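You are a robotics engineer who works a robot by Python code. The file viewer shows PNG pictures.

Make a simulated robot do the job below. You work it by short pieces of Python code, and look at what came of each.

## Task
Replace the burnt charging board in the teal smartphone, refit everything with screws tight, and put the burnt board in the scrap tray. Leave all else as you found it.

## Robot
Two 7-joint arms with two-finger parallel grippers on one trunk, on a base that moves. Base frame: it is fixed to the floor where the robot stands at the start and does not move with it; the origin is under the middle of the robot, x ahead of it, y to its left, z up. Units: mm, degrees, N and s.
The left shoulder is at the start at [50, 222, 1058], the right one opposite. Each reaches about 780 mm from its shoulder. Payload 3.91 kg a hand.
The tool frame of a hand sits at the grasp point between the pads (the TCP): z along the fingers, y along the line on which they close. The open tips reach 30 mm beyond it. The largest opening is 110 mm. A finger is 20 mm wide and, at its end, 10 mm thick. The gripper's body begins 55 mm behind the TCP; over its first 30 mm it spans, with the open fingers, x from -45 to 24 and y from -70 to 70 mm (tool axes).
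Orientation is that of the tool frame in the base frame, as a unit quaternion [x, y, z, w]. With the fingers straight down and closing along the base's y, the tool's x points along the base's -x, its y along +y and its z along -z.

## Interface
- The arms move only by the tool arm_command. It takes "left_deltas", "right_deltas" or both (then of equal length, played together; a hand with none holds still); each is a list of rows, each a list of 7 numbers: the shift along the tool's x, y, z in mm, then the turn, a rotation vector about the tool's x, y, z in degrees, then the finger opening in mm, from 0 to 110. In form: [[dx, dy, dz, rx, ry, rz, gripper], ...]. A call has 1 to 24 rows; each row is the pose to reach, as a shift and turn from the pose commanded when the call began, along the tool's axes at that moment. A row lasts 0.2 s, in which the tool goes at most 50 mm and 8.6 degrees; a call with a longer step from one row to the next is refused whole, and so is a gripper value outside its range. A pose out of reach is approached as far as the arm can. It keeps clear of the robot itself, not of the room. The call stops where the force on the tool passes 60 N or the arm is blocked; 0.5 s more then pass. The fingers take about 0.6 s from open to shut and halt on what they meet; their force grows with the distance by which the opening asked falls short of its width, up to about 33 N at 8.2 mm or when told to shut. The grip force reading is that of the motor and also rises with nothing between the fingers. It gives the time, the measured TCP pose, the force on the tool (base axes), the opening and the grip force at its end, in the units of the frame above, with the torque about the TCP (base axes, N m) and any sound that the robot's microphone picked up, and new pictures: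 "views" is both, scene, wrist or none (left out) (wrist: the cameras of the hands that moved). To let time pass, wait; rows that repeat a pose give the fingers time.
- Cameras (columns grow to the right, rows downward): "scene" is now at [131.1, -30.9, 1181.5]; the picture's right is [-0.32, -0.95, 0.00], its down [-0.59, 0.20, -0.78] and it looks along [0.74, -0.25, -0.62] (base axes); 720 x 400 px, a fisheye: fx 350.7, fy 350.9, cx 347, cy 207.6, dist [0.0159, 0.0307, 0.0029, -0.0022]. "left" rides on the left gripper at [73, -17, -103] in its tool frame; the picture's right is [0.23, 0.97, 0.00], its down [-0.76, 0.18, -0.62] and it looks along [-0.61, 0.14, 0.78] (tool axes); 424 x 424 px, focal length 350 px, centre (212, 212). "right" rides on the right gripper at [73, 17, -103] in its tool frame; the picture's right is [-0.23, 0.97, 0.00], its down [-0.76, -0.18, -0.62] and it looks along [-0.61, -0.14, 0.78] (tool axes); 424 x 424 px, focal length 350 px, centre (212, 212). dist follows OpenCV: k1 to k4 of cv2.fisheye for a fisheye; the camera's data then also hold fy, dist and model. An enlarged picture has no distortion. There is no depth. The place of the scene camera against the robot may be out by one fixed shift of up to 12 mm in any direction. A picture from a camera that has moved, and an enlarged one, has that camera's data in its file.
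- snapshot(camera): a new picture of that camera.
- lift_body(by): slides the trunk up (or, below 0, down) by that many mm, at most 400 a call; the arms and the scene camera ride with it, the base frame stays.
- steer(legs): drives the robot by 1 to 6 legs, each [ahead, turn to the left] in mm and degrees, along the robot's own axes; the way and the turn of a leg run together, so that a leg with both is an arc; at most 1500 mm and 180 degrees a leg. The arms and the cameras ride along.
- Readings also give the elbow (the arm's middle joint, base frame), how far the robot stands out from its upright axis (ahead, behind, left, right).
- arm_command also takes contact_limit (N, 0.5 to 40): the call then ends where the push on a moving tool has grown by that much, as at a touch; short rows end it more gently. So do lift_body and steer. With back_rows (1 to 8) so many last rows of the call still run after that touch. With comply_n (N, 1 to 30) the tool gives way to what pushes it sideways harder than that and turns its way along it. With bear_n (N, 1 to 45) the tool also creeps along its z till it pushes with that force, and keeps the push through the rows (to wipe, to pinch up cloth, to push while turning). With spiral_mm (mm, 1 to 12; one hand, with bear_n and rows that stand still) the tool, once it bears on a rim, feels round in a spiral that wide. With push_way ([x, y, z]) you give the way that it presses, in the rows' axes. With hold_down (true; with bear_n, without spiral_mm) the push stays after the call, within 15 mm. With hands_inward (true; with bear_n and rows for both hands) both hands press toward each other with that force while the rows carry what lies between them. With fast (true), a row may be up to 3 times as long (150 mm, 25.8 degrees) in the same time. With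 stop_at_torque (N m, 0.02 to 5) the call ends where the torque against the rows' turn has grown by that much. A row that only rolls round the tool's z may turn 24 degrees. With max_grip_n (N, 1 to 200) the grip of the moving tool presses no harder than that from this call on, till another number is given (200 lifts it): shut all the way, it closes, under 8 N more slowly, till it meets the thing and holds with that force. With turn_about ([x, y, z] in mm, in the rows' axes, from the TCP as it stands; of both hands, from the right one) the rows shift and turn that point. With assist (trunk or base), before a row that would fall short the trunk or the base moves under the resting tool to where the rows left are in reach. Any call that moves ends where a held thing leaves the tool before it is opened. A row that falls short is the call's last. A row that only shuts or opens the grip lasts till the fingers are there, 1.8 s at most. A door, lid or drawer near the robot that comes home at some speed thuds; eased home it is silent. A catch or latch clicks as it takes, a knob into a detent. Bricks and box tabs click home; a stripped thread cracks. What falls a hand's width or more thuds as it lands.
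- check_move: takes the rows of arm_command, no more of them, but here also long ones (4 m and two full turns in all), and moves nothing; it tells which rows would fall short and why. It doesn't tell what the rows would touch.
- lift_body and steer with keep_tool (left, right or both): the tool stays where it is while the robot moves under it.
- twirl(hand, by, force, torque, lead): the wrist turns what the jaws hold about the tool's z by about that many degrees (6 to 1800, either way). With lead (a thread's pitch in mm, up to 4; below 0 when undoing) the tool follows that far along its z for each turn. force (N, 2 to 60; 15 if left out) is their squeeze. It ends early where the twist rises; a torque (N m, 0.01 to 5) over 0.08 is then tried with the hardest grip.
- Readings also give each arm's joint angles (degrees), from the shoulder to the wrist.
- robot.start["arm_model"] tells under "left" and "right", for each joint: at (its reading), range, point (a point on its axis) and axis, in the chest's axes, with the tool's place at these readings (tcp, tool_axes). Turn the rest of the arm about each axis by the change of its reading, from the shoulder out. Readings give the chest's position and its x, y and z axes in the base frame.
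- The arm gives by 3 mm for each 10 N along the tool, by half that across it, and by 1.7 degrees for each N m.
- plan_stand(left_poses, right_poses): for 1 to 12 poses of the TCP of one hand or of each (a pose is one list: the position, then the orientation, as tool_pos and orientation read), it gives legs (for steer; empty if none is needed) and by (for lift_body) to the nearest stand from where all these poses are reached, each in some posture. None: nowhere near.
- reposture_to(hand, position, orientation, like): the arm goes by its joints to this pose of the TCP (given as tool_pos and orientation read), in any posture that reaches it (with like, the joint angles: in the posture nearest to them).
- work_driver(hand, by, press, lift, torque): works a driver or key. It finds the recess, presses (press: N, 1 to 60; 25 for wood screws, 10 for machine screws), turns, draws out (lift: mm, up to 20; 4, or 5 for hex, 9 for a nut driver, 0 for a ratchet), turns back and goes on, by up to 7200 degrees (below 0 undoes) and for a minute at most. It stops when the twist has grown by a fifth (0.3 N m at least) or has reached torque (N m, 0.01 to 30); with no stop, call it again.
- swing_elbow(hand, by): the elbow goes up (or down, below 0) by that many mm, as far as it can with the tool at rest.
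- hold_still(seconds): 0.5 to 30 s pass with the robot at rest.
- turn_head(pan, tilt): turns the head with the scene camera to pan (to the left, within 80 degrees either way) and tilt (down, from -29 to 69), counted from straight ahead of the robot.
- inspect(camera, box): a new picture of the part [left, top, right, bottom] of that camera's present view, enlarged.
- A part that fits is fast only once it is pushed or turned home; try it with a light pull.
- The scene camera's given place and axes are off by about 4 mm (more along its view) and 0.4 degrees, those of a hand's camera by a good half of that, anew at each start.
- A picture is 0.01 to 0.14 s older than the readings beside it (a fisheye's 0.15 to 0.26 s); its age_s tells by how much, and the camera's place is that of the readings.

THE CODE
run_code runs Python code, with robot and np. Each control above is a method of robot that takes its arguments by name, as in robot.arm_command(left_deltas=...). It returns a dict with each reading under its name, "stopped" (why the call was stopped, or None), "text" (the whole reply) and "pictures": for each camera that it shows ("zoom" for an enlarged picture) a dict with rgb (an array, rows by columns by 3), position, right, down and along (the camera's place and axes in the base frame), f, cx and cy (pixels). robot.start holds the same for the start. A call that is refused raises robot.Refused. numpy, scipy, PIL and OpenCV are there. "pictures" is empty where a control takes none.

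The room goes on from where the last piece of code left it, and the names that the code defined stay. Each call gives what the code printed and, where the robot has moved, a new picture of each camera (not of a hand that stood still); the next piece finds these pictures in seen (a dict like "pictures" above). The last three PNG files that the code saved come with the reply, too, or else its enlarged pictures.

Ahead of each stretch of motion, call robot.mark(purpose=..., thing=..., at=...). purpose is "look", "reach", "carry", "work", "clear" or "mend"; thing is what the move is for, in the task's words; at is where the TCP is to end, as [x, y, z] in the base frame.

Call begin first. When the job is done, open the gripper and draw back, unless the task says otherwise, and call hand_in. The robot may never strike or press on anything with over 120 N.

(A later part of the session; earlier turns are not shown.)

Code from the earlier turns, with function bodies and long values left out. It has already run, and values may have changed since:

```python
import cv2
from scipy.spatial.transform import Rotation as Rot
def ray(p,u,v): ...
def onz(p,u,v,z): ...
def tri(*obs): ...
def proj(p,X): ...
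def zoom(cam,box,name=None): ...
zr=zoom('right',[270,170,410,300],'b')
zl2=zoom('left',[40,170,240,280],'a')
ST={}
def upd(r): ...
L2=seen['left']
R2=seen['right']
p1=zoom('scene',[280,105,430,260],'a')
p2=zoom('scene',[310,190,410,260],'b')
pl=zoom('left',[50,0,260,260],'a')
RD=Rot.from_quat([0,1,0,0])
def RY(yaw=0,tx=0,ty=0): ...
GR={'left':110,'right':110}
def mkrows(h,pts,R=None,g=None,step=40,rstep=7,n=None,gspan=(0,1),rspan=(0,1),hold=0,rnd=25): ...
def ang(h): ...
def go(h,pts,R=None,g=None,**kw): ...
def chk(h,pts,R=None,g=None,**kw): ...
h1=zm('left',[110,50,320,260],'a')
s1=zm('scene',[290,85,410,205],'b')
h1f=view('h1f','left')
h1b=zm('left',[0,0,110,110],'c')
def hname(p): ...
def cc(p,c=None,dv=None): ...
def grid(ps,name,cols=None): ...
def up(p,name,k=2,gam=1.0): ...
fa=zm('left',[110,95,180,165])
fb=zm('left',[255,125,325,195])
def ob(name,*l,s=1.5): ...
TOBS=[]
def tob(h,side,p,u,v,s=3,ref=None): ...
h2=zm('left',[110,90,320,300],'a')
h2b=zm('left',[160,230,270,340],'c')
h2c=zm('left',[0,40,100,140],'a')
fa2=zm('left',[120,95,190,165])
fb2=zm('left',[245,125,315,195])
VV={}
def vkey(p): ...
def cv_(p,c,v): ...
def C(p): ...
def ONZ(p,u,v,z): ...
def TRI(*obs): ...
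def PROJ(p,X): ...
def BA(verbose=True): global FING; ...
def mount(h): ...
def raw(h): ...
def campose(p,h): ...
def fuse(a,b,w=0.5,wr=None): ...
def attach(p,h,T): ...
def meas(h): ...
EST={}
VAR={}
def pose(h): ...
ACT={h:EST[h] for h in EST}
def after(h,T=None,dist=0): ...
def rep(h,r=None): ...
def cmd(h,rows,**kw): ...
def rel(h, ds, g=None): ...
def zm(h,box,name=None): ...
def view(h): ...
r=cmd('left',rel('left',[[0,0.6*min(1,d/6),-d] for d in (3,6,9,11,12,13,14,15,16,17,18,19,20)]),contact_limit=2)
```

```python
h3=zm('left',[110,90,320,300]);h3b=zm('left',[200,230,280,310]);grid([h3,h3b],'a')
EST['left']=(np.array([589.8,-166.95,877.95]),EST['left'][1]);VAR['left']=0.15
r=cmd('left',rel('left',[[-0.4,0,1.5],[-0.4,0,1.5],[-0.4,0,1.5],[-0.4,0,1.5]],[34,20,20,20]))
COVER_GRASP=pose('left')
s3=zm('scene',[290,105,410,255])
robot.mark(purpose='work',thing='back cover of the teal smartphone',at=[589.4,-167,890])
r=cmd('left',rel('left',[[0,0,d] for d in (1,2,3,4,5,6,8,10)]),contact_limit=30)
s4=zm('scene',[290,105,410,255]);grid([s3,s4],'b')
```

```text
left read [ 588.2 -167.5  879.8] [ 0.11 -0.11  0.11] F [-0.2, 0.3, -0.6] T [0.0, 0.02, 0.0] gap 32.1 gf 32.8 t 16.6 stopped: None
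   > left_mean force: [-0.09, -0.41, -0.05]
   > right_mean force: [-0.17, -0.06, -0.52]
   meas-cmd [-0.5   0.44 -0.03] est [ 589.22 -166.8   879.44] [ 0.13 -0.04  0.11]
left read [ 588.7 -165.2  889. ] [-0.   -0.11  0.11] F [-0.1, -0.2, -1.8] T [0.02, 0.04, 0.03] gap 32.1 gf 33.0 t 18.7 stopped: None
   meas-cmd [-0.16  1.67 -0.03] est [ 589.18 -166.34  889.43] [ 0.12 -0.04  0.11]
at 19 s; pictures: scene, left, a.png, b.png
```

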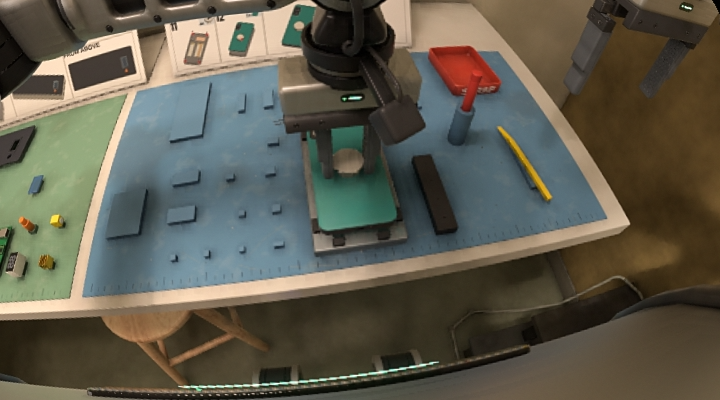

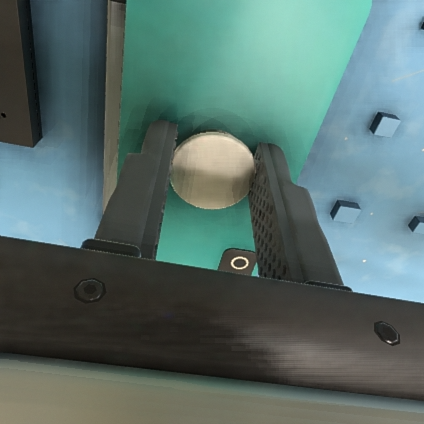

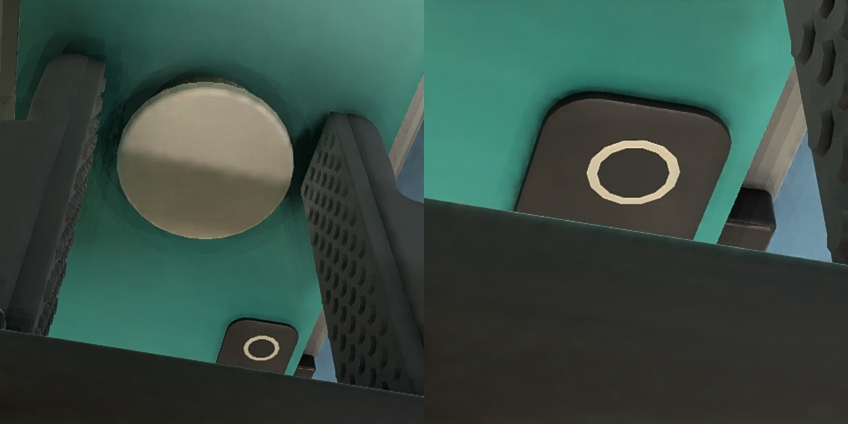

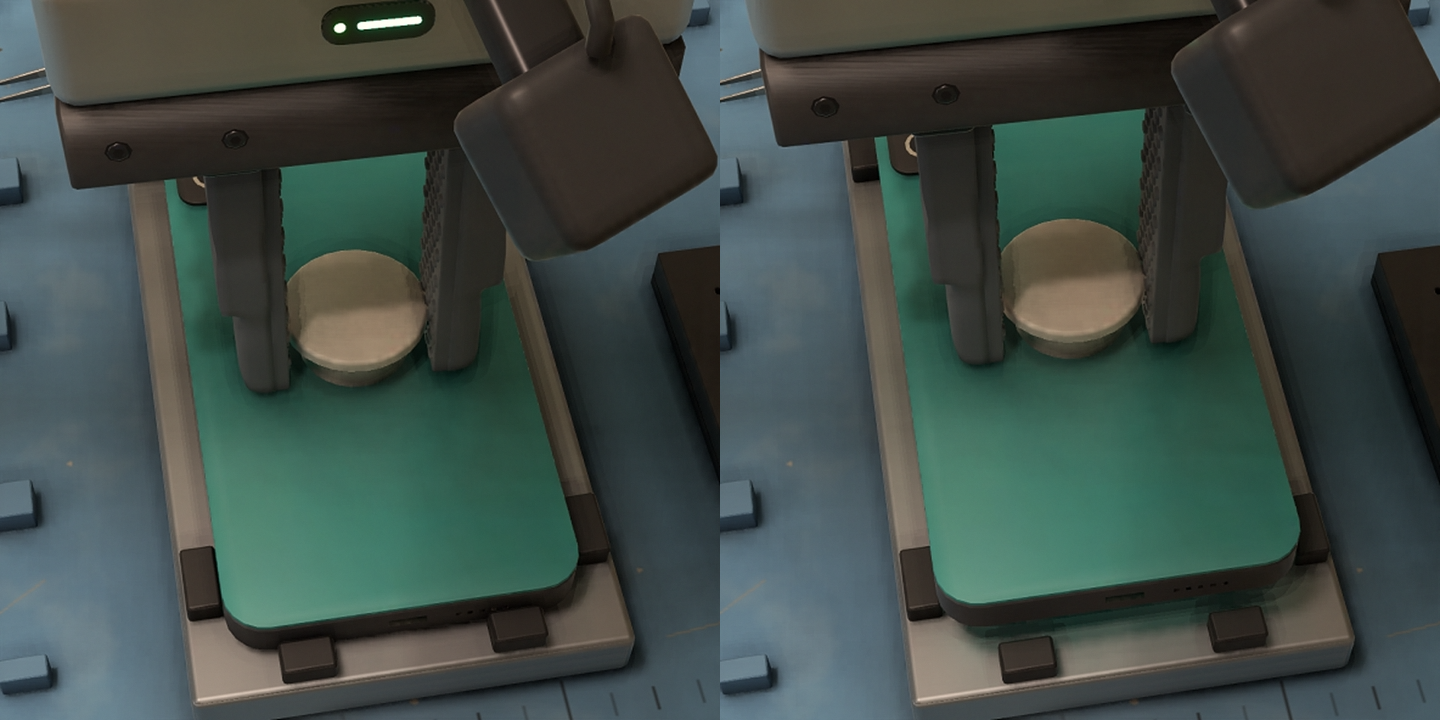

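```python
a=zm('scene',[315,195,365,245]);b=zm('scene',[355,190,405,240]);up(a,'a',1,0.55);up(b,'b',1,0.55)
print(ONZ(s3,224,600,848),ONZ(s3,578,555,848),ONZ(p1,143,100,848),ONZ(p1,420,75,848))
for n,(u,v) in dict(padNL1=(165,536),padNL2=(198,534),padNL3=(173,595),padNL4=(204,591),padFL1=(116,132),padFL2=(142,129),padFL3=(120,172),padNR1=(560,483),padNR2=(577,538),padFR=(459,133)).items(): print(n,ONZ(p1,u,v,843))
```

```text
[ 526.61 -128.63  848.  ] [ 526.62 -205.96  848.  ] [ 681.49 -127.31  848.  ] [ 680.07 -204.94  848.  ]
padNL1 [ 543.84 -120.53  843.  ]
padNL2 [ 543.27 -128.17  843.  ]
padNL3 [ 528.07 -120.92  843.  ]
padNL4 [ 528.08 -127.99  843.  ]
padFL1 [ 675.41 -118.83  843.  ]
padFL2 [ 675.52 -126.05  843.  ]
padFL3 [ 660.2 -118.8  843. ]
padNR1 [ 544.86 -214.61  843.  ]
padNR2 [ 529.49 -215.11  843.  ]
padFR [ 661.27 -212.78  843.  ]
at 19 s; pictures: a.png, b.png
```

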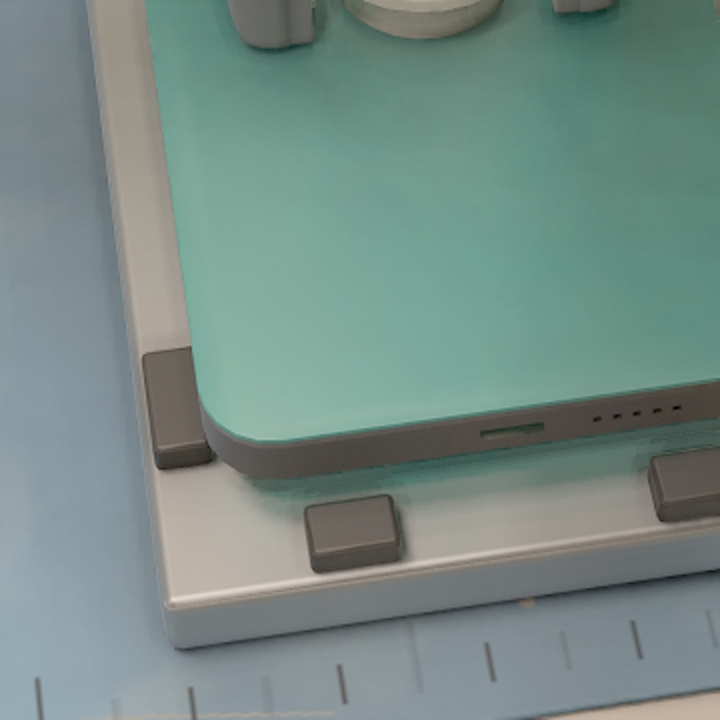

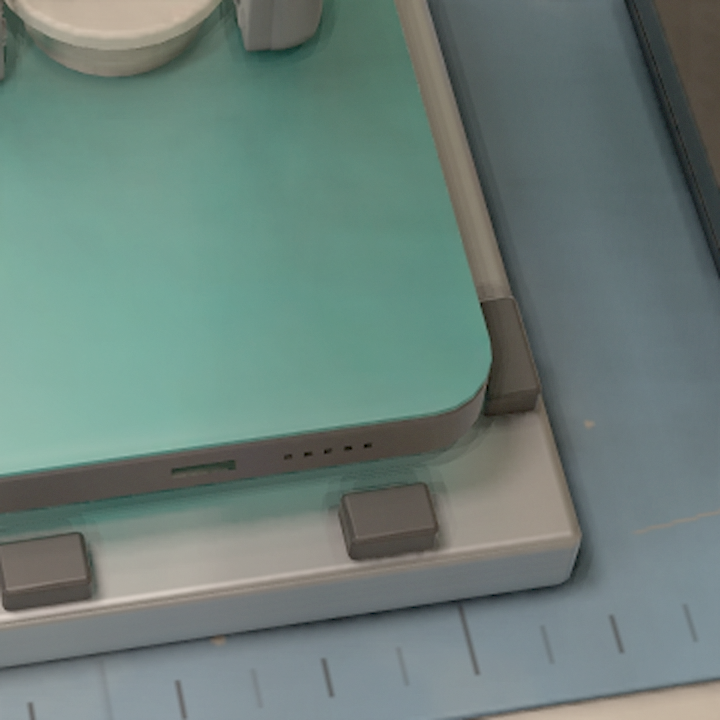

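```python
robot.mark(purpose='mend',thing='teal smartphone back into its holder',at=[589.2,-166.8,879.5])
r=cmd('left',rel('left',[[0,0,-d] for d in (2,4,5.5,7,8.5,9.5,10,10)]),contact_limit=6)
s5=zm('scene',[290,105,410,255],'a')
ob('lens2',(h3b,209,172.5)); 
attach(h3b,'left',(np.array([589.8,-166.95,877.95]),h3b['R']))
BA(['lens','knob','hole'])
def tcp_for_tip(tip,R): return np.array(tip,float)-R.apply([0,0,30])
RH=RY(0,0,42);print(RH.apply([0,0,1]))
T=tcp_for_tip([636,-166.5,848],RH);print(T)
chk('right',[[700,-330,1020],[720,-166.5,950],T+[25,0,28]],RH,95)
```

```text
left read [ 588.7 -165.7  884.1] [0.   0.   0.11] F [0.1, 0.1, -1.0] T [0.04, -0.02, 0.01] gap 32.1 gf 32.9 t 20.5 stopped: stopped in row 6 (left hand): the force on the tool changed by as much as was asked; the commanded pose now lies on the row's line, as far along as the tool got
   > stopped in row 6 (left hand): the force on the tool changed by as much as was asked; the commanded pose now lies on the row's line, as far along as the tool got
   est [ 589.28 -165.99  884.45]
hole1 [ 531.49 -264.46  833.21] +- [2.99 1.63 2.85]
hole3 [ 579.51 -262.47  834.86] +- [1.19 0.66 1.54]
hole4 [ 604.65 -262.17  834.63] +- [1.26 0.69 1.62]
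knob [ 589.29 -167.04  863.34] +- [1.3  0.47 1.53]
lens1 [ 663.46 -138.73  850.98] +- [1.34 0.49 1.51]
lens2 [ 647.76 -138.93  850.67] +- [1.27 0.47 1.47]
{'scene': array([ 0.74, -0.42, -3.25,  0.45, -0.3 , -0.35, -8.83,  1.99,  3.85]), 'left': array([-0.37,  0.18,  4.  ,  0.09, -0.1 , -0.01,  0.  ,  0.  ,  0.  ]), 'right': array([ 0.21, -1.03, -0.44,  0.07,  0.03, -0.02,  0.  ,  0.  ,  0.  ])} fing [10.08  1.08 29.67] cost 14.785851362092483
[-0.67  0.   -0.74]
[ 656.07 -166.5   870.29]
right hand would fall short: row 7, 8, 9, 10, 11, 12, 13, 14 (row 7: joint 1, 2 at its end (1 is at the shoulder); short by 19.0 mm and 2.0 degrees; another posture of the arm reaches the last pose; with assist the robot looks for a place from which the rows are in reach)
at 20 s; pictures: scene, left, a.png
```

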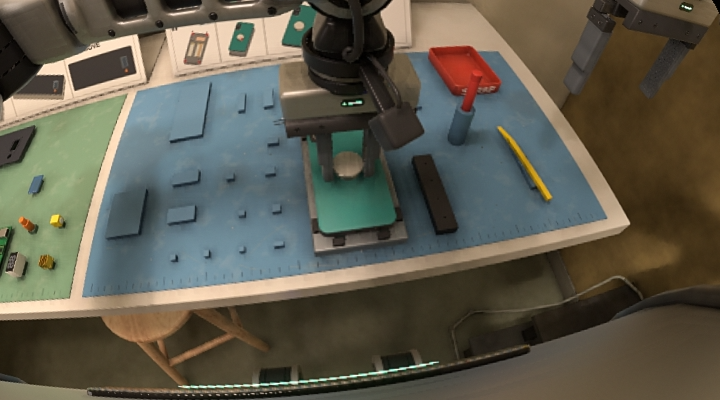

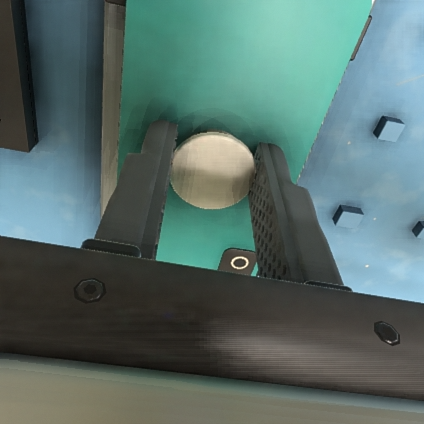

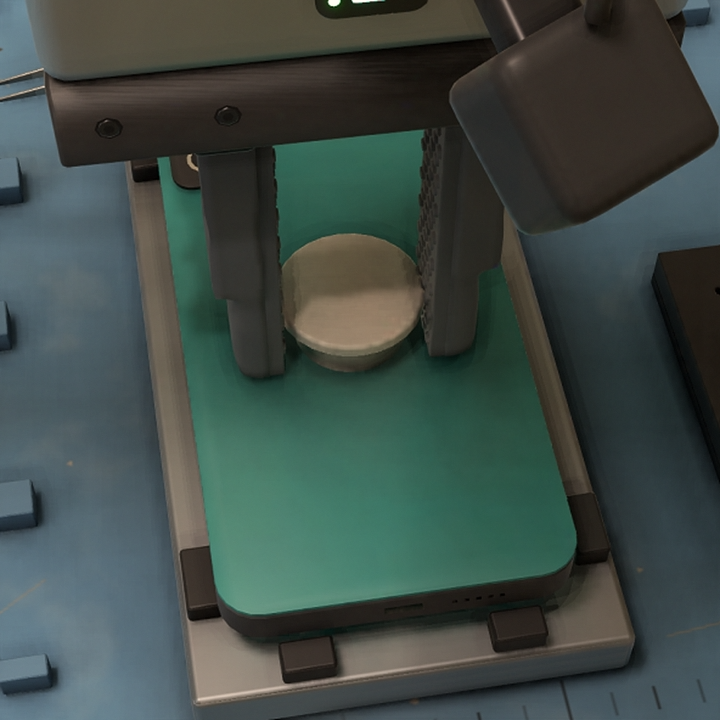

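```python
def match(pa,pb,u,v,w=25,s=40,pred=None):
    A=cv2.cvtColor(pa['rgb'],cv2.COLOR_RGB2GRAY).astype(np.float32);B=cv2.cvtColor(pb['rgb'],cv2.COLOR_RGB2GRAY).astype(np.float32)
    u,v=int(u),int(v);pu,pv=(u,v) if pred is None else map(int,pred)
    T=A[v-w:v+w+1,u-w:u+w+1];x0=max(0,pu-w-s);y0=max(0,pv-w-s)
    m=cv2.matchTemplate(B[y0:pv+w+s+1,x0:pu+w+s+1],T,cv2.TM_CCOEFF_NORMED)
    j,i=np.unravel_index(m.argmax(),m.shape)
    f=lambda a,b,c:(a-c)/(2*(a-2*b+c))
    di=f(*m[j,i-1:i+2]) if 0<i<m.shape[1]-1 else 0;dj=f(*m[j-1:j+2,i]) if 0<j<m.shape[0]-1 else 0
    return x0+i+di+w,y0+j+dj+w,float(m.max())
for n,(u,v) in dict(pad=(308,660),blk=(30,500),knob=(356,340),knobT=(356,262),cornL=(240,612),cornR=(565,575),bolt=(234,139)).items():
    for q,dz in((s4,10),(s5,5)):
        m=match(s3,q,u,v,25,70);z={'pad':843,'blk':830,'knob':861,'knobT':861,'cornL':848,'cornR':848,'bolt':945}[n];d=0 if n in('pad','blk') else dz
        print(n,dz,np.array(m)-[u,v,0],ONZ(q,m[0],m[1],z+d)-ONZ(s3,u,v,z))
```

```text
pad 10 [-0.18  0.1   0.92] [-0.02  0.14  0.  ]
pad 5 [-0.06 -0.29  0.97] [-0.03  0.01  0.  ]
blk 10 [-0.06  0.02  1.  ] [-0.    0.11  0.  ]
blk 5 [ 0.11 -0.35  1.  ] [ 0.   -0.03  0.  ]
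knob 10 [ -4.51 -29.24   0.95] [ 0.55  1.08 10.  ]
knob 5 [ -3.49 -15.25   0.9 ] [0.43 0.73 5.  ]
knobT 10 [ -4.16 -31.19   0.97] [ 0.9   0.98 10.  ]
knobT 5 [ -3.96 -16.41   0.97] [0.7  0.83 5.  ]
cornL 10 [ -8.36 -24.23   0.76] [ 0.47  1.24 10.  ]
cornL 5 [ -5.86 -11.48   0.82] [0.08 0.94 5.  ]
cornR 10 [  1.43 -23.79   0.87] [ 0.18  0.9  10.  ]
cornR 5 [ -1.93 -12.27   0.93] [0.19 0.93 5.  ]
bolt 10 [ -9.69 -45.11   0.96] [ 0.9   1.09 10.  ]
bolt 5 [ -7.15 -23.72   0.96] [0.77 0.86 5.  ]
at 20 s; pictures: none, as the robot has not moved
```

```python
r=cmd('left',rel('left',[[-0.2,-0.9,0.5],[-0.2,-0.9,0]]+[[-0.2,-0.9,-d] for d in (1,2,3,4,4.7,5.2,5.2)]),contact_limit=6)
s6=zm('scene',[290,105,410,255],'a')
def cmpS(pa,pb,pts,dz=0):
    for n,(u,v,z) in pts.items():
        m=match(pa,pb,u,v,25,70);print(n,np.array(m)-[u,v,0],ONZ(pb,m[0],m[1],z+dz)-ONZ(pa,u,v,z))
cmpS(s3,s6,dict(pad=(308,660,843),knob=(356,340,861),cornL=(240,612,848),cornR=(565,575,848),bolt=(234,139,945)))
print(ST['right_joint angles'],ST['right_elbow'])
```

```text
left read [ 589.9 -166.2  884.5] [ 0.11 -0.    0.11] F [0.7, 0.4, -1.8] T [0.0, 0.02, 0.0] gap 32.1 gf 33.0 t 22.1 stopped: stopped in row 5 (left hand): the force on the tool changed by as much as was asked; the commanded pose now lies on the row's line, as far along as the tool got
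   > stopped in row 5 (left hand): the force on the tool changed by as much as was asked; the commanded pose now lies on the row's line, as far along as the tool got
   est [ 589.36 -166.74  884.87]
pad [-0.02  0.03  0.98] [-0.    0.01  0.  ]
knob [  6.51 -13.2    0.9 ] [ 3.54 -2.03  0.  ]
cornL [ 2.85 -9.25  0.92] [ 2.15 -0.85  0.  ]
cornR [  7.83 -10.82   0.94] [ 2.39 -2.26  0.  ]
bolt [  3.23 -21.65   0.96] [ 5.21 -1.15  0.  ]
[-9.7, 116.7, 24.2, 119.4, -60.7, 87.9, -143.1] [337.9, -603.7, 1192.0]
at 22 s; pictures: scene, a.png
```

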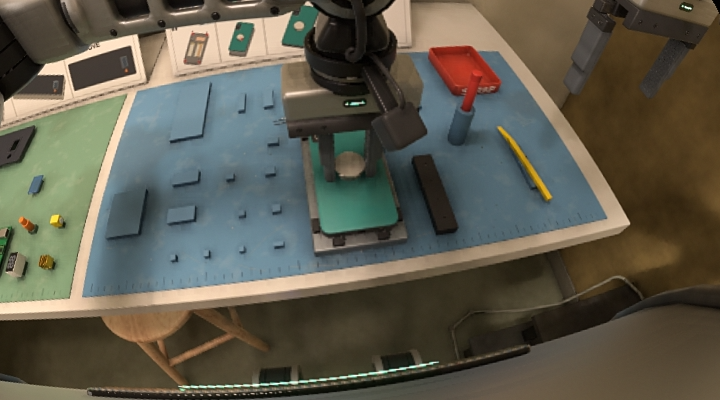

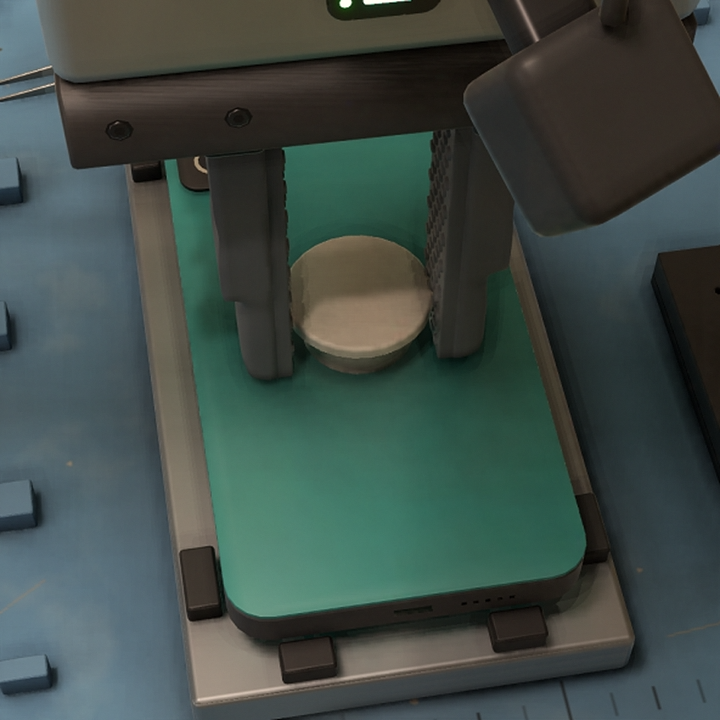

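```python
PP=dict(knob=(356,340,861),cornL=(240,612,848),cornR=(565,575,848),bolt=(234,139,945),bolt2=(119,152,945))
cmpS(s3,s6,PP,4.5);cmpS(s3,s5,PP,5)
h6=view('left');up(h6,'a',2)
print(r['text'])
```

```text
knob [  6.51 -13.2    0.9 ] [ 0.02 -1.46  4.5 ]
cornL [ 2.85 -9.25  0.92] [-0.34 -0.82  4.5 ]
cornR [  7.83 -10.82   0.94] [-0.08 -1.17  4.5 ]
bolt [  3.23 -21.65   0.96] [ 0.61 -0.9   4.5 ]
bolt2 [  1.15 -21.65   0.97] [ 0.64 -0.78  4.5 ]
knob [ -3.49 -15.25   0.9 ] [0.43 0.73 5.  ]
cornL [ -5.86 -11.48   0.82] [0.08 0.94 5.  ]
cornR [ -1.93 -12.27   0.93] [0.19 0.93 5.  ]
bolt [ -7.15 -23.72   0.96] [0.77 0.86 5.  ]
bolt2 [ -9.27 -23.76   0.96] [0.8  0.95 5.  ]
clock: 22.1
left_tool_pos: [589.9, -166.2, 884.5]
left_orientation: [-0.001, 1.0, 0.0, -0.001]
left_ft_force: [0.7, 0.4, -1.8]
left_torque: [0.0, 0.02, 0.0]
left_finger_gap: 32.1
left_gripper_force: 33.0
left_joint angles: [94.7, 8.3, -90.6, 103.9, -85.3, 88.9, -83.5]
left_elbow: [599.9, 122.4, 1078.8]
right_tool_pos: [578.8, -448.8, 998.6]
right_orientation: [0.007, 1.0, 0.001, 0.0]
right_ft_force: [-0.1, -0.2, 0.0]
right_torque: [-0.03, -0.01, 0.0]
right_finger_gap: 110.3
right_gripper_force: 0.0
right_joint angles: [-9.7, 116.7, 24.2, 119.4, -60.7, 87.9, -143.1]
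right_elbow: [337.9, -603.7, 1192.0]
left joints allow a turn about the tool's z of: [80.0, -260.0]
trunk travel left (down, up): [-296.0, 187.0]
robot x, y, heading: [250.7, -122.7, -0.5]
stands out: [401.0, 293.0, 294.0, 558.0]
chest position: [251.6, -120.3, 1053.4]
chest axes: [[0.9999, -0.0134, -0.0001], [0.0134, 0.9999, 0.0], [0.0001, 0.0, 1.0]]
head pan, tilt: [-8.0, 58.0]
stopped in row 5 (left hand): the force on the tool changed by as much as was asked; the commanded pose now lies on the row's line, as far along as the tool got
at 22 s; pictures: a.png
```

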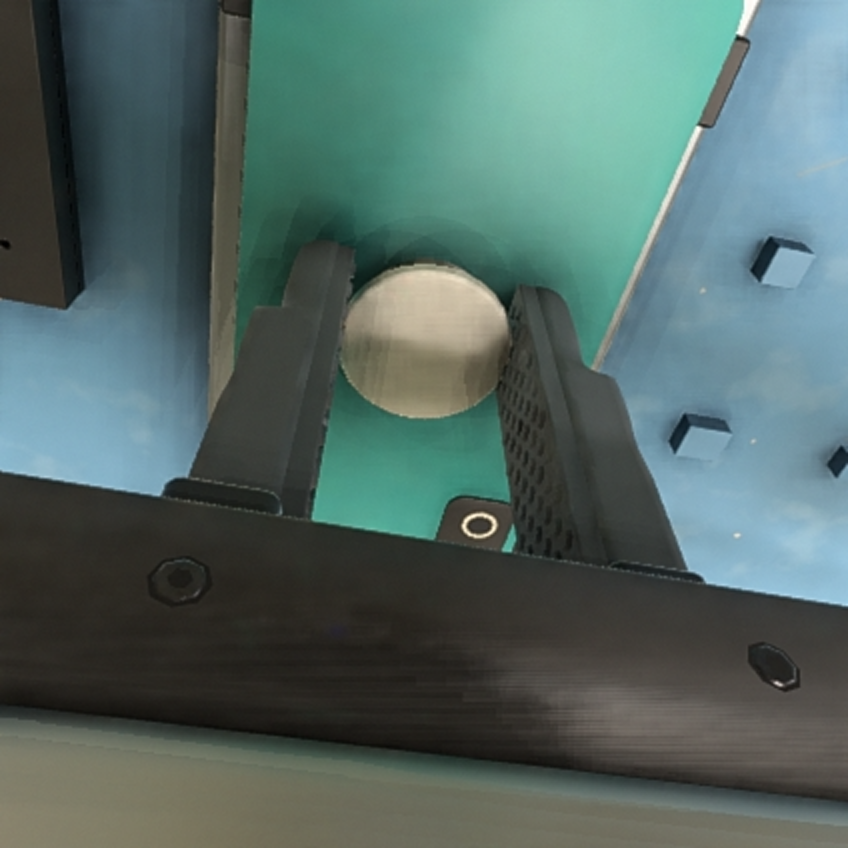

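```python
r=cmd('left',rel('left',[[0,0.7,0],[0,0.7,0]]+[[0,0.7,-d] for d in (0.7,1.5,2.3,3.1,4,4.7,5.2,5.2)]),contact_limit=6)
s6=zm('scene',[290,105,410,255],'a')
cmpS(s3,s6,PP,ACT['left'][0][2]-879.5)
```

```text
left read [ 588.7 -166.6  881.8] [-0.11 -0.11 -0.11] F [0.1, 0.3, -3.4] T [0.03, 0.04, -0.02] gap 32.1 gf 33.0 t 24.6 stopped: stopped in row 10 (left hand): the force on the tool changed by as much as was asked; the commanded pose now lies on the row's line, as far along as the tool got
   > stopped in row 10 (left hand): the force on the tool changed by as much as was asked; the commanded pose now lies on the row's line, as far along as the tool got
   est [ 588.92 -166.63  881.95]
knob [ 2.35 -8.88  0.9 ] [ 0.54 -0.61  2.45]
cornL [-1.08 -8.69  0.9 ] [0.77 0.01 2.45]
cornR [ 4.03 -9.13  0.94] [ 0.75 -0.77  2.45]
bolt [  0.19 -10.13   0.96] [-0.01 -0.18  2.45]
bolt2 [ -0.66 -10.66   0.97] [ 0.13 -0.18  2.45]
at 25 s; pictures: scene, a.png
```

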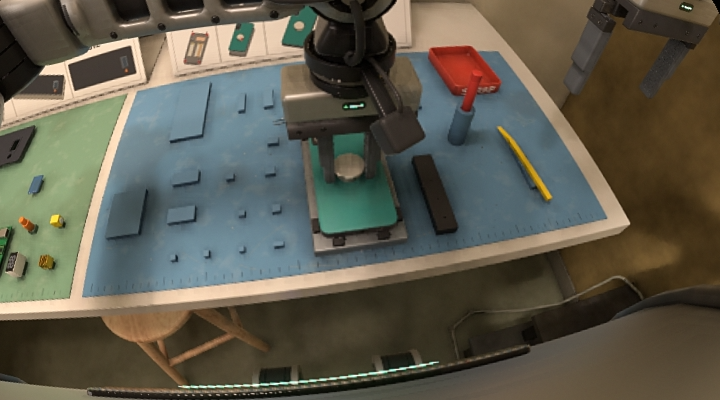

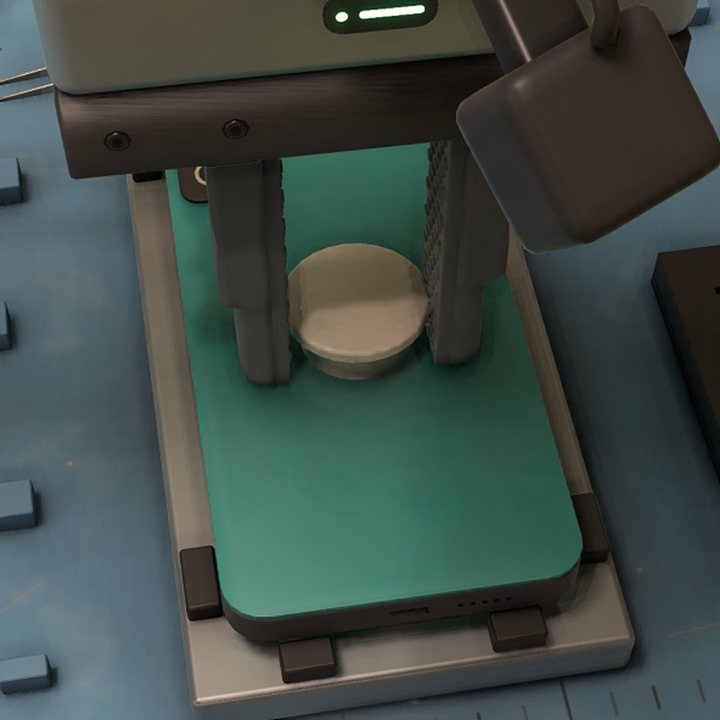

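```python
r=cmd('left',rel('left',[[0,0,-d] for d in (0.7,1.4,2.1,2.8,3.4,3.4,3.4,3.4)]),contact_limit=18)
s6=zm('scene',[290,105,410,255],'a')
cmpS(s3,s6,PP,0)
```

```text
left read [ 588.8 -166.6  881.7] [-0.11 -0.   -0.11] F [-0.8, 0.7, 7.2] T [0.06, 0.03, 0.02] gap 32.1 gf 32.7 t 26.3 stopped: None
   > left_mean force: [-0.4, 0.58, 7.33]
   > right_mean force: [-0.08, 0.24, -0.28]
   meas-cmd [ 0.1  -0.01  3.28] est [ 588.92 -166.63  878.55] [-0.11 -0.09 -0.14]
knob [ 1.78 -9.05  0.89] [ 2.33 -0.65  0.  ]
cornL [-0.8  -9.74  0.89] [2.12 0.07 0.  ]
cornR [ 4.14 -9.83  0.94] [ 2.03 -1.3   0.  ]
bolt [ 1.33 -9.56  0.95] [ 2.11 -0.32  0.  ]
bolt2 [  0.09 -10.01   0.98] [2.23 0.   0.  ]
at 26 s; pictures: scene, a.png
```

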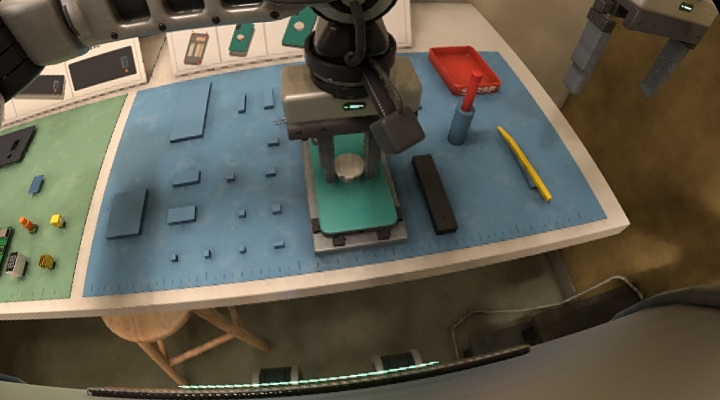

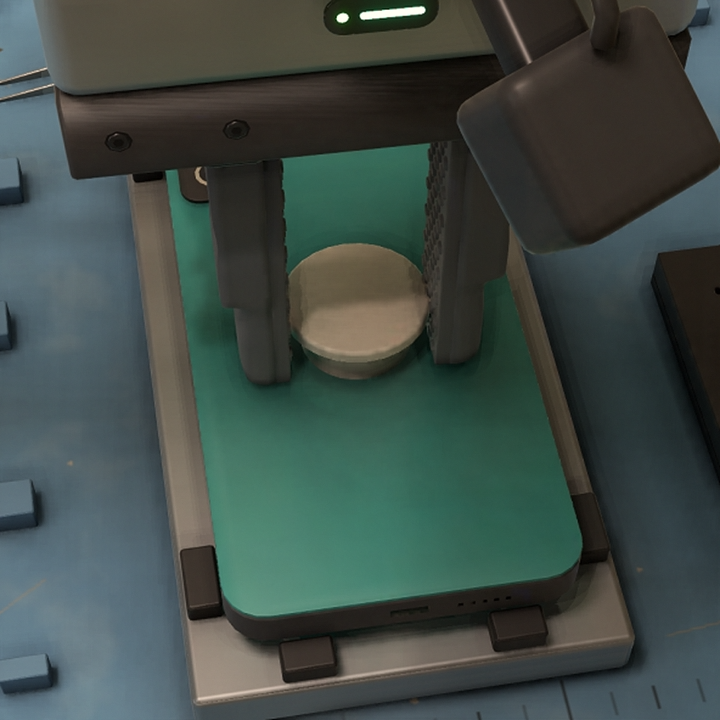

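```python
r=cmd('left',rel('left',[[0.3,0.1,1.4],[0.9,0.1,2.0],[1.0,0.1,1.6],[1.0,0.1,0.8],[0.9,0.1,0],[0.8,0.1,-0.3],[0.8,0.1,-0.3],[0.8,0.1,-0.3]]),contact_limit=18)
s6=zm('scene',[290,105,410,255],'a')
cmpS(s3,s6,PP,0)
```

```text
left read [ 590.1 -168.1  881.4] [-0.11 -0.   -0.11] F [-0.8, 0.8, 7.5] T [0.06, 0.01, 0.03] gap 32.1 gf 32.6 t 28.1 stopped: None
   > left_mean force: [-1.11, 0.78, 7.08]
   > right_mean force: [-0.47, -0.11, 0.36]
   meas-cmd [-0.2 -0.8  3.5] est [ 589.72 -166.53  878.25] [-0.11 -0.09 -0.14]
knob [  0.5  -11.48   0.91] [ 3.1  -0.57  0.  ]
cornL [ -0.92 -12.07   0.85] [ 2.73 -0.06  0.  ]
cornR [  3.18 -12.63   0.93] [ 2.78 -1.34  0.  ]
bolt [  0.11 -12.22   0.97] [ 2.81 -0.28  0.  ]
bolt2 [ -0.26 -12.9    0.97] [ 2.97 -0.09  0.  ]
at 28 s; pictures: scene, a.png
```

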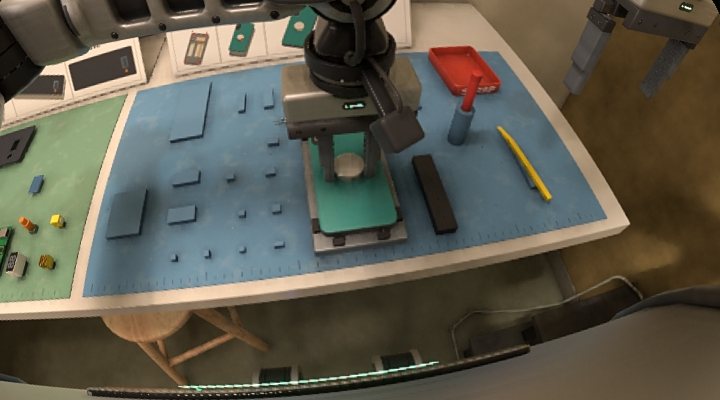

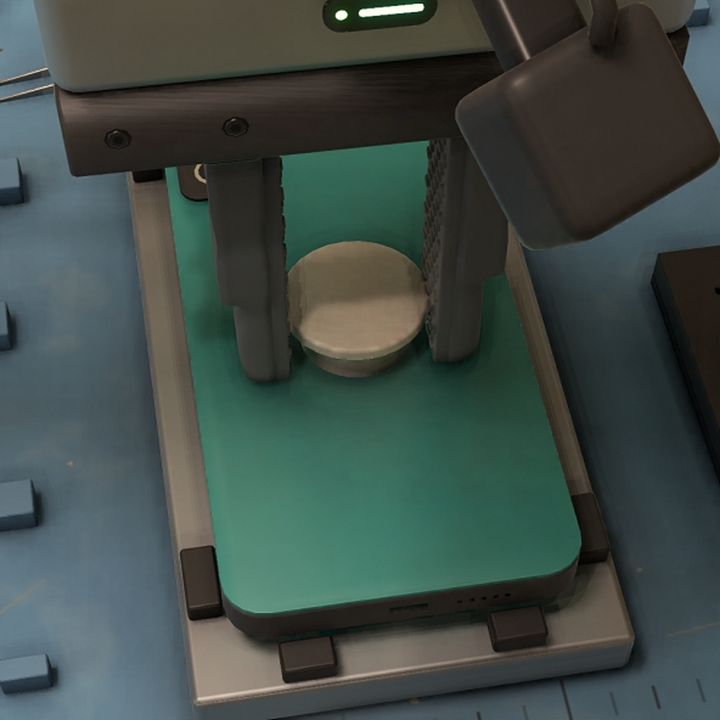

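```python
a=zm('scene',[312,205,352,245]);b=zm('scene',[368,200,408,240]);c=zm('left',[300,0,380,80])
up(a,'a',1,0.55);up(b,'b',1,0.55);up(c,'c',2,0.7)
```

```text
at 28 s; pictures: a.png, b.png, c.png
```

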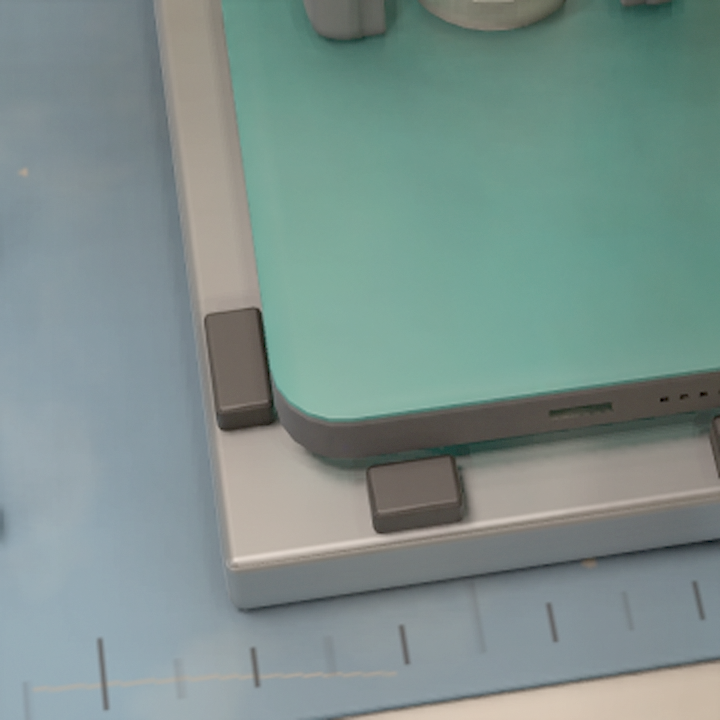

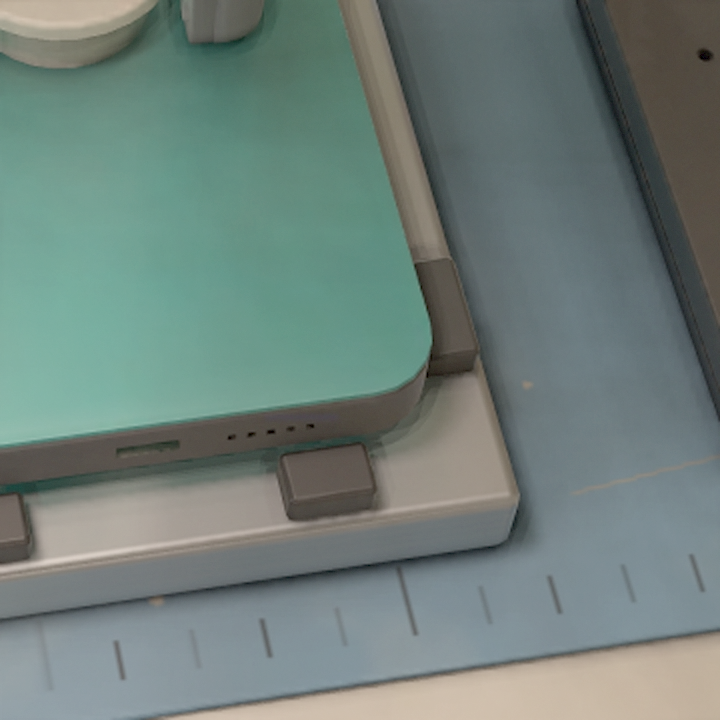

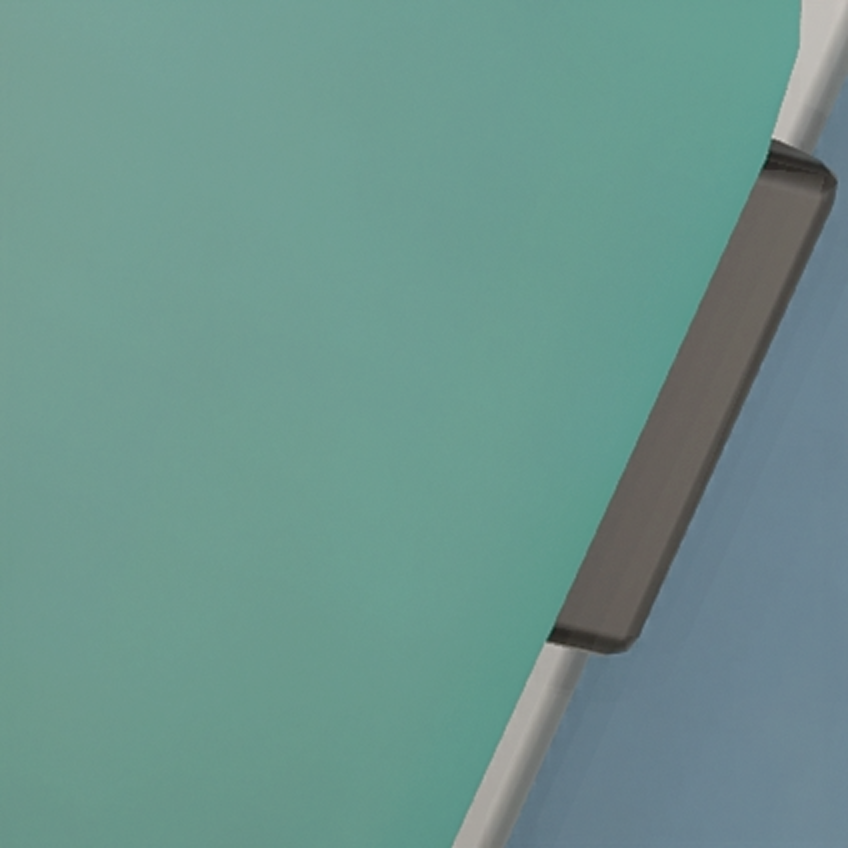

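```python
def ortho(p,x0,x1,y0,y1,z,res=0.1,gam=1.0,ticks=None):
    # picture rows: x from x1 (top) to x0; columns: y from y1 (left) to y0
    q=C(p);xs=np.arange(x1,x0,-res);ys=np.arange(y1,y0,-res)
    X,Y=np.meshgrid(xs,ys,indexing='ij');D=np.stack([X,Y,np.full_like(X,z)],-1)-q['position']
    w=D@q['along'];U=q['cx']+q['f']*(D@q['right'])/w;V=q['cy']+q['f']*(D@q['down'])/w
    im=cv2.remap(p['rgb'],U.astype(np.float32),V.astype(np.float32),cv2.INTER_CUBIC)
    im=(255*(im/255.)**gam).astype(np.uint8)
    if ticks:
        for x in np.arange(np.ceil(x0/ticks)*ticks,x1,ticks):
            r_=int(round((x1-x)/res));cv2.line(im,(0,r_),(8,r_),(255,255,0),1);cv2.putText(im,'%g'%x,(10,r_+4),0,0.38,(255,255,0),1)
        for y in np.arange(np.ceil(y0/ticks)*ticks,y1,ticks):
            c_=int(round((y1-y)/res));cv2.line(im,(c_,0),(c_,8),(255,255,0),1);cv2.putText(im,'%g'%y,(c_-16,20),0,0.38,(255,255,0),1)
    return im
ims=[ortho(q,510,555,-138,-116,843,0.06,0.55,5) for q in (p2,s3,a)]
grid(ims,'a')
ims=[ortho(q,510,555,-220,-198,843,0.06,0.55,5) for q in (p2,s3,b)]
grid(ims,'b')
ims=[ortho(q,640,690,-138,-116,843,0.06,0.55,5) for q in (p1,s3,s6)]
grid(ims,'c')
```

```text
at 28 s; pictures: a.png, b.png, c.png
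```

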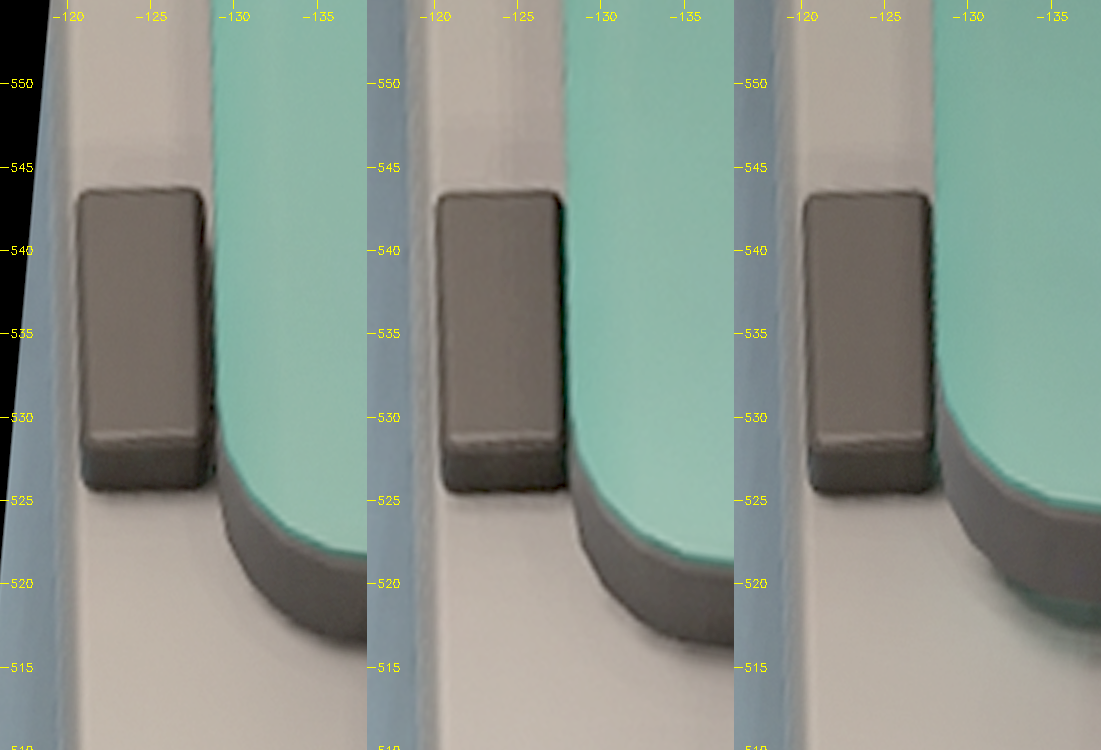

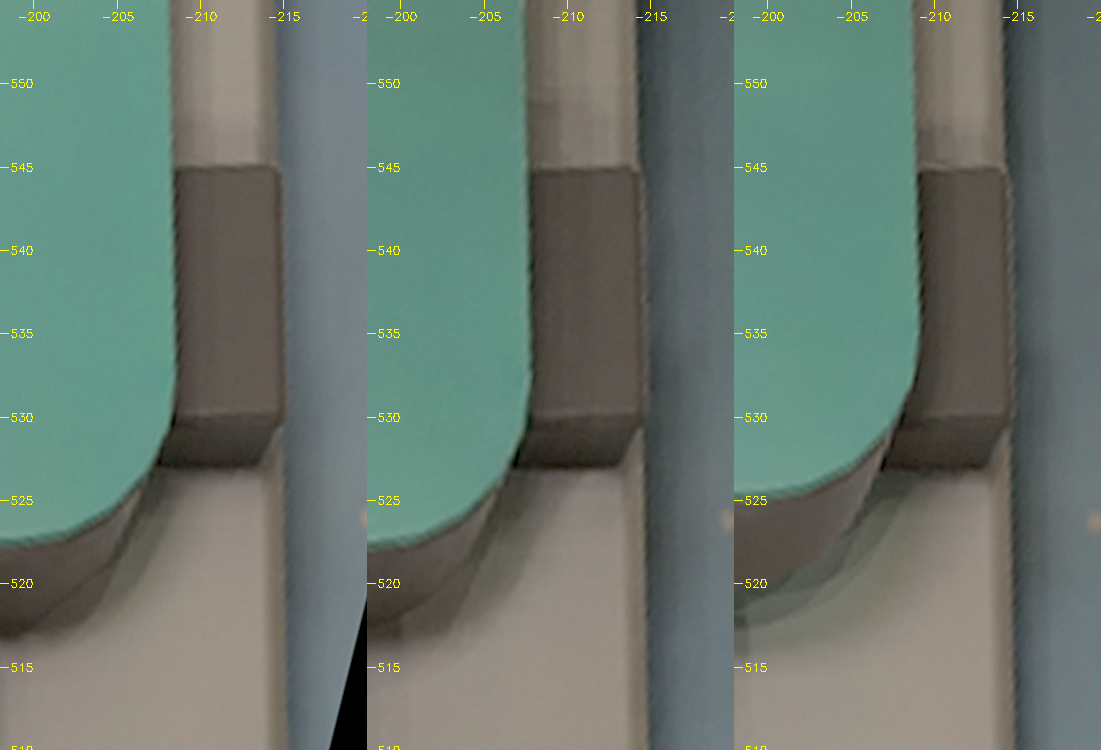

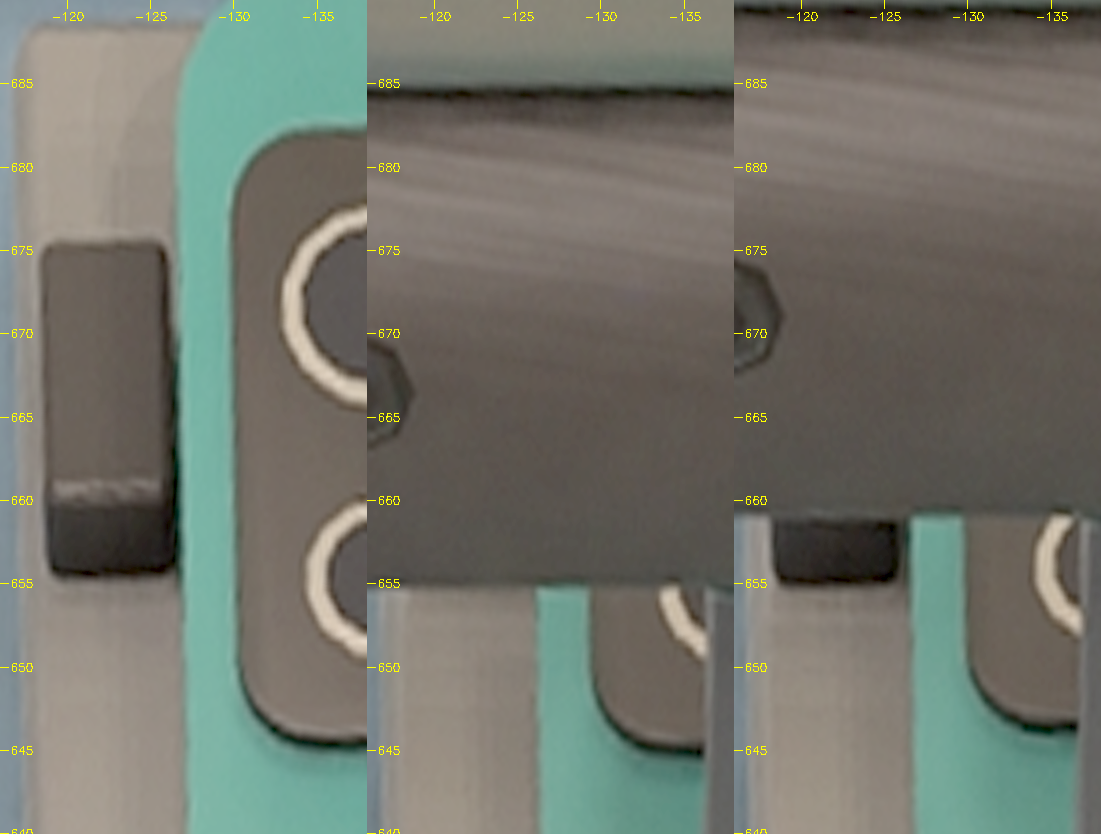

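```python
rows=rel('left',[[-0.1,-0.1,1.4],[-0.3,-0.35,2.0],[-0.4,-0.35,1.8],[-0.4,-0.35,1.0],[-0.4,-0.3,0.3],[-0.4,-0.25,0],[-0.4,-0.25,0],[-0.4,-0.25,0]])
for i,q in enumerate(rows): q[5]=-0.2*min(1,(i+1)/2)
r=cmd('left',rows,contact_limit=18)
s6=zm('scene',[290,105,410,255],'a')
cmpS(s3,s6,PP,0)
```

```text
left read [ 590.1 -168.2  881.4] [-0.11 -0.   -0.11] F [-1.0, 0.7, 5.9] T [0.06, 0.04, 0.03] gap 32.1 gf 33.3 t 29.9 stopped: None
   > left_mean force: [-1.03, 0.46, 7.3]
   > right_mean force: [0.62, 0.04, -0.1]
   meas-cmd [ 0.22 -0.61  3.52] est [ 589.32 -166.78  878.25] [ 0.09 -0.09 -0.14]
knob [  1.13 -11.79   0.92] [ 3.17 -0.72  0.  ]
cornL [ -0.87 -12.48   0.85] [ 2.83 -0.08  0.  ]
cornR [  3.01 -12.98   0.93] [ 2.87 -1.33  0.  ]
bolt [ -0.18 -12.42   0.96] [ 2.87 -0.24  0.  ]
bolt2 [ -0.59 -12.9    0.97] [ 2.98 -0.04  0.  ]
at 30 s; pictures: scene, a.png
```

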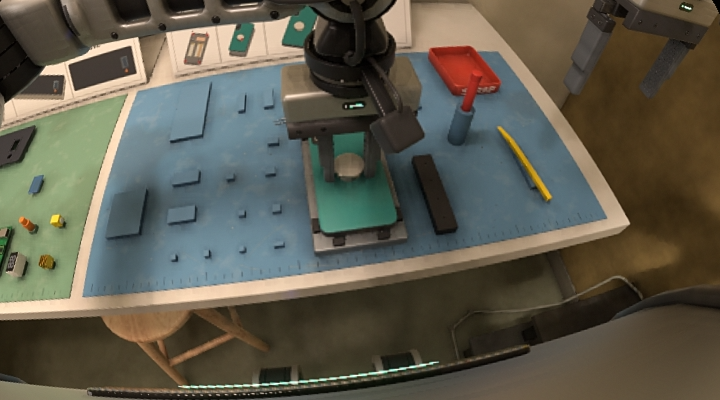

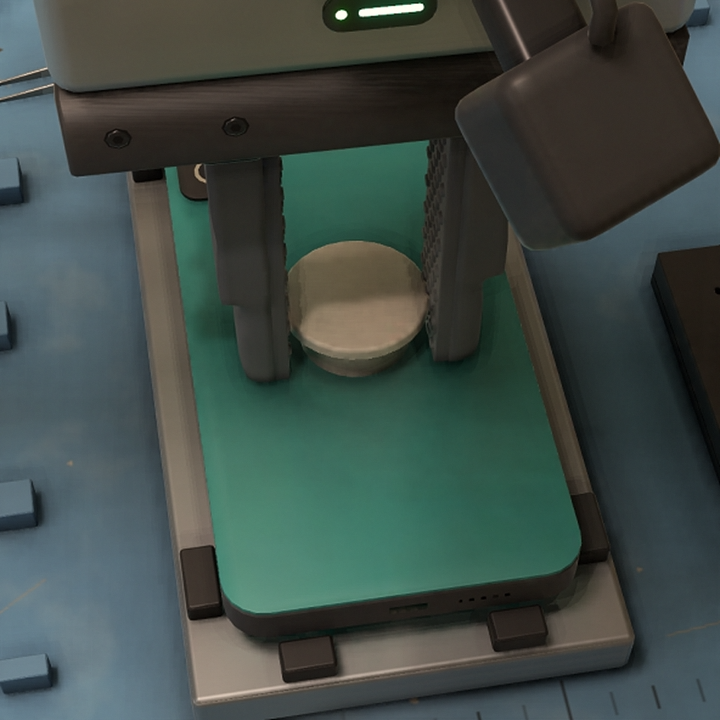

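```python
rows=rel('left',[[0,-0.2,0.8],[0,-0.5,1.0],[0,-0.7,1.0],[0,-0.9,0.8],[0,-0.9,0.5],[0,-0.6,0.3],[0,-0.4,0.3],[0,-0.4,0.3],[0,-0.4,0.3]])
for q,a_ in zip(rows,[0.2,0.5,0.8,1.0,1.0,0.5,0.2,0.2,0.2]): q[5]=-a_
r=cmd('left',rows,contact_limit=18)
s6=zm('scene',[290,105,410,255],'a')
cmpS(s3,s6,PP,0)
```

```text
left read [ 589.9 -168.5  881.4] [ 0.46  0.23 -0.34] F [-0.1, 3.1, 7.2] T [0.04, 0.04, -0.01] gap 32.1 gf 33.3 t 31.9 stopped: None
   > left_mean force: [-0.49, 3.11, 6.98]
   > right_mean force: [0.16, 0.01, -0.1]
   meas-cmd [ 0.31 -0.65  3.64] est [ 589.32 -167.18  878.55] [ 0.29 -0.09 -0.14]
knob [  4.1  -11.64   0.9 ] [ 3.03 -1.15  0.  ]
cornL [  3.78 -11.8    0.9 ] [ 2.52 -0.82  0.  ]
cornR [  7.26 -13.85   0.93] [ 2.96 -2.06  0.  ]
bolt [  5.53 -11.21   0.96] [ 2.43 -0.95  0.  ]
bolt2 [  4.91 -10.99   0.98] [ 2.37 -0.71  0.  ]
at 32 s; pictures: scene, a.png
```

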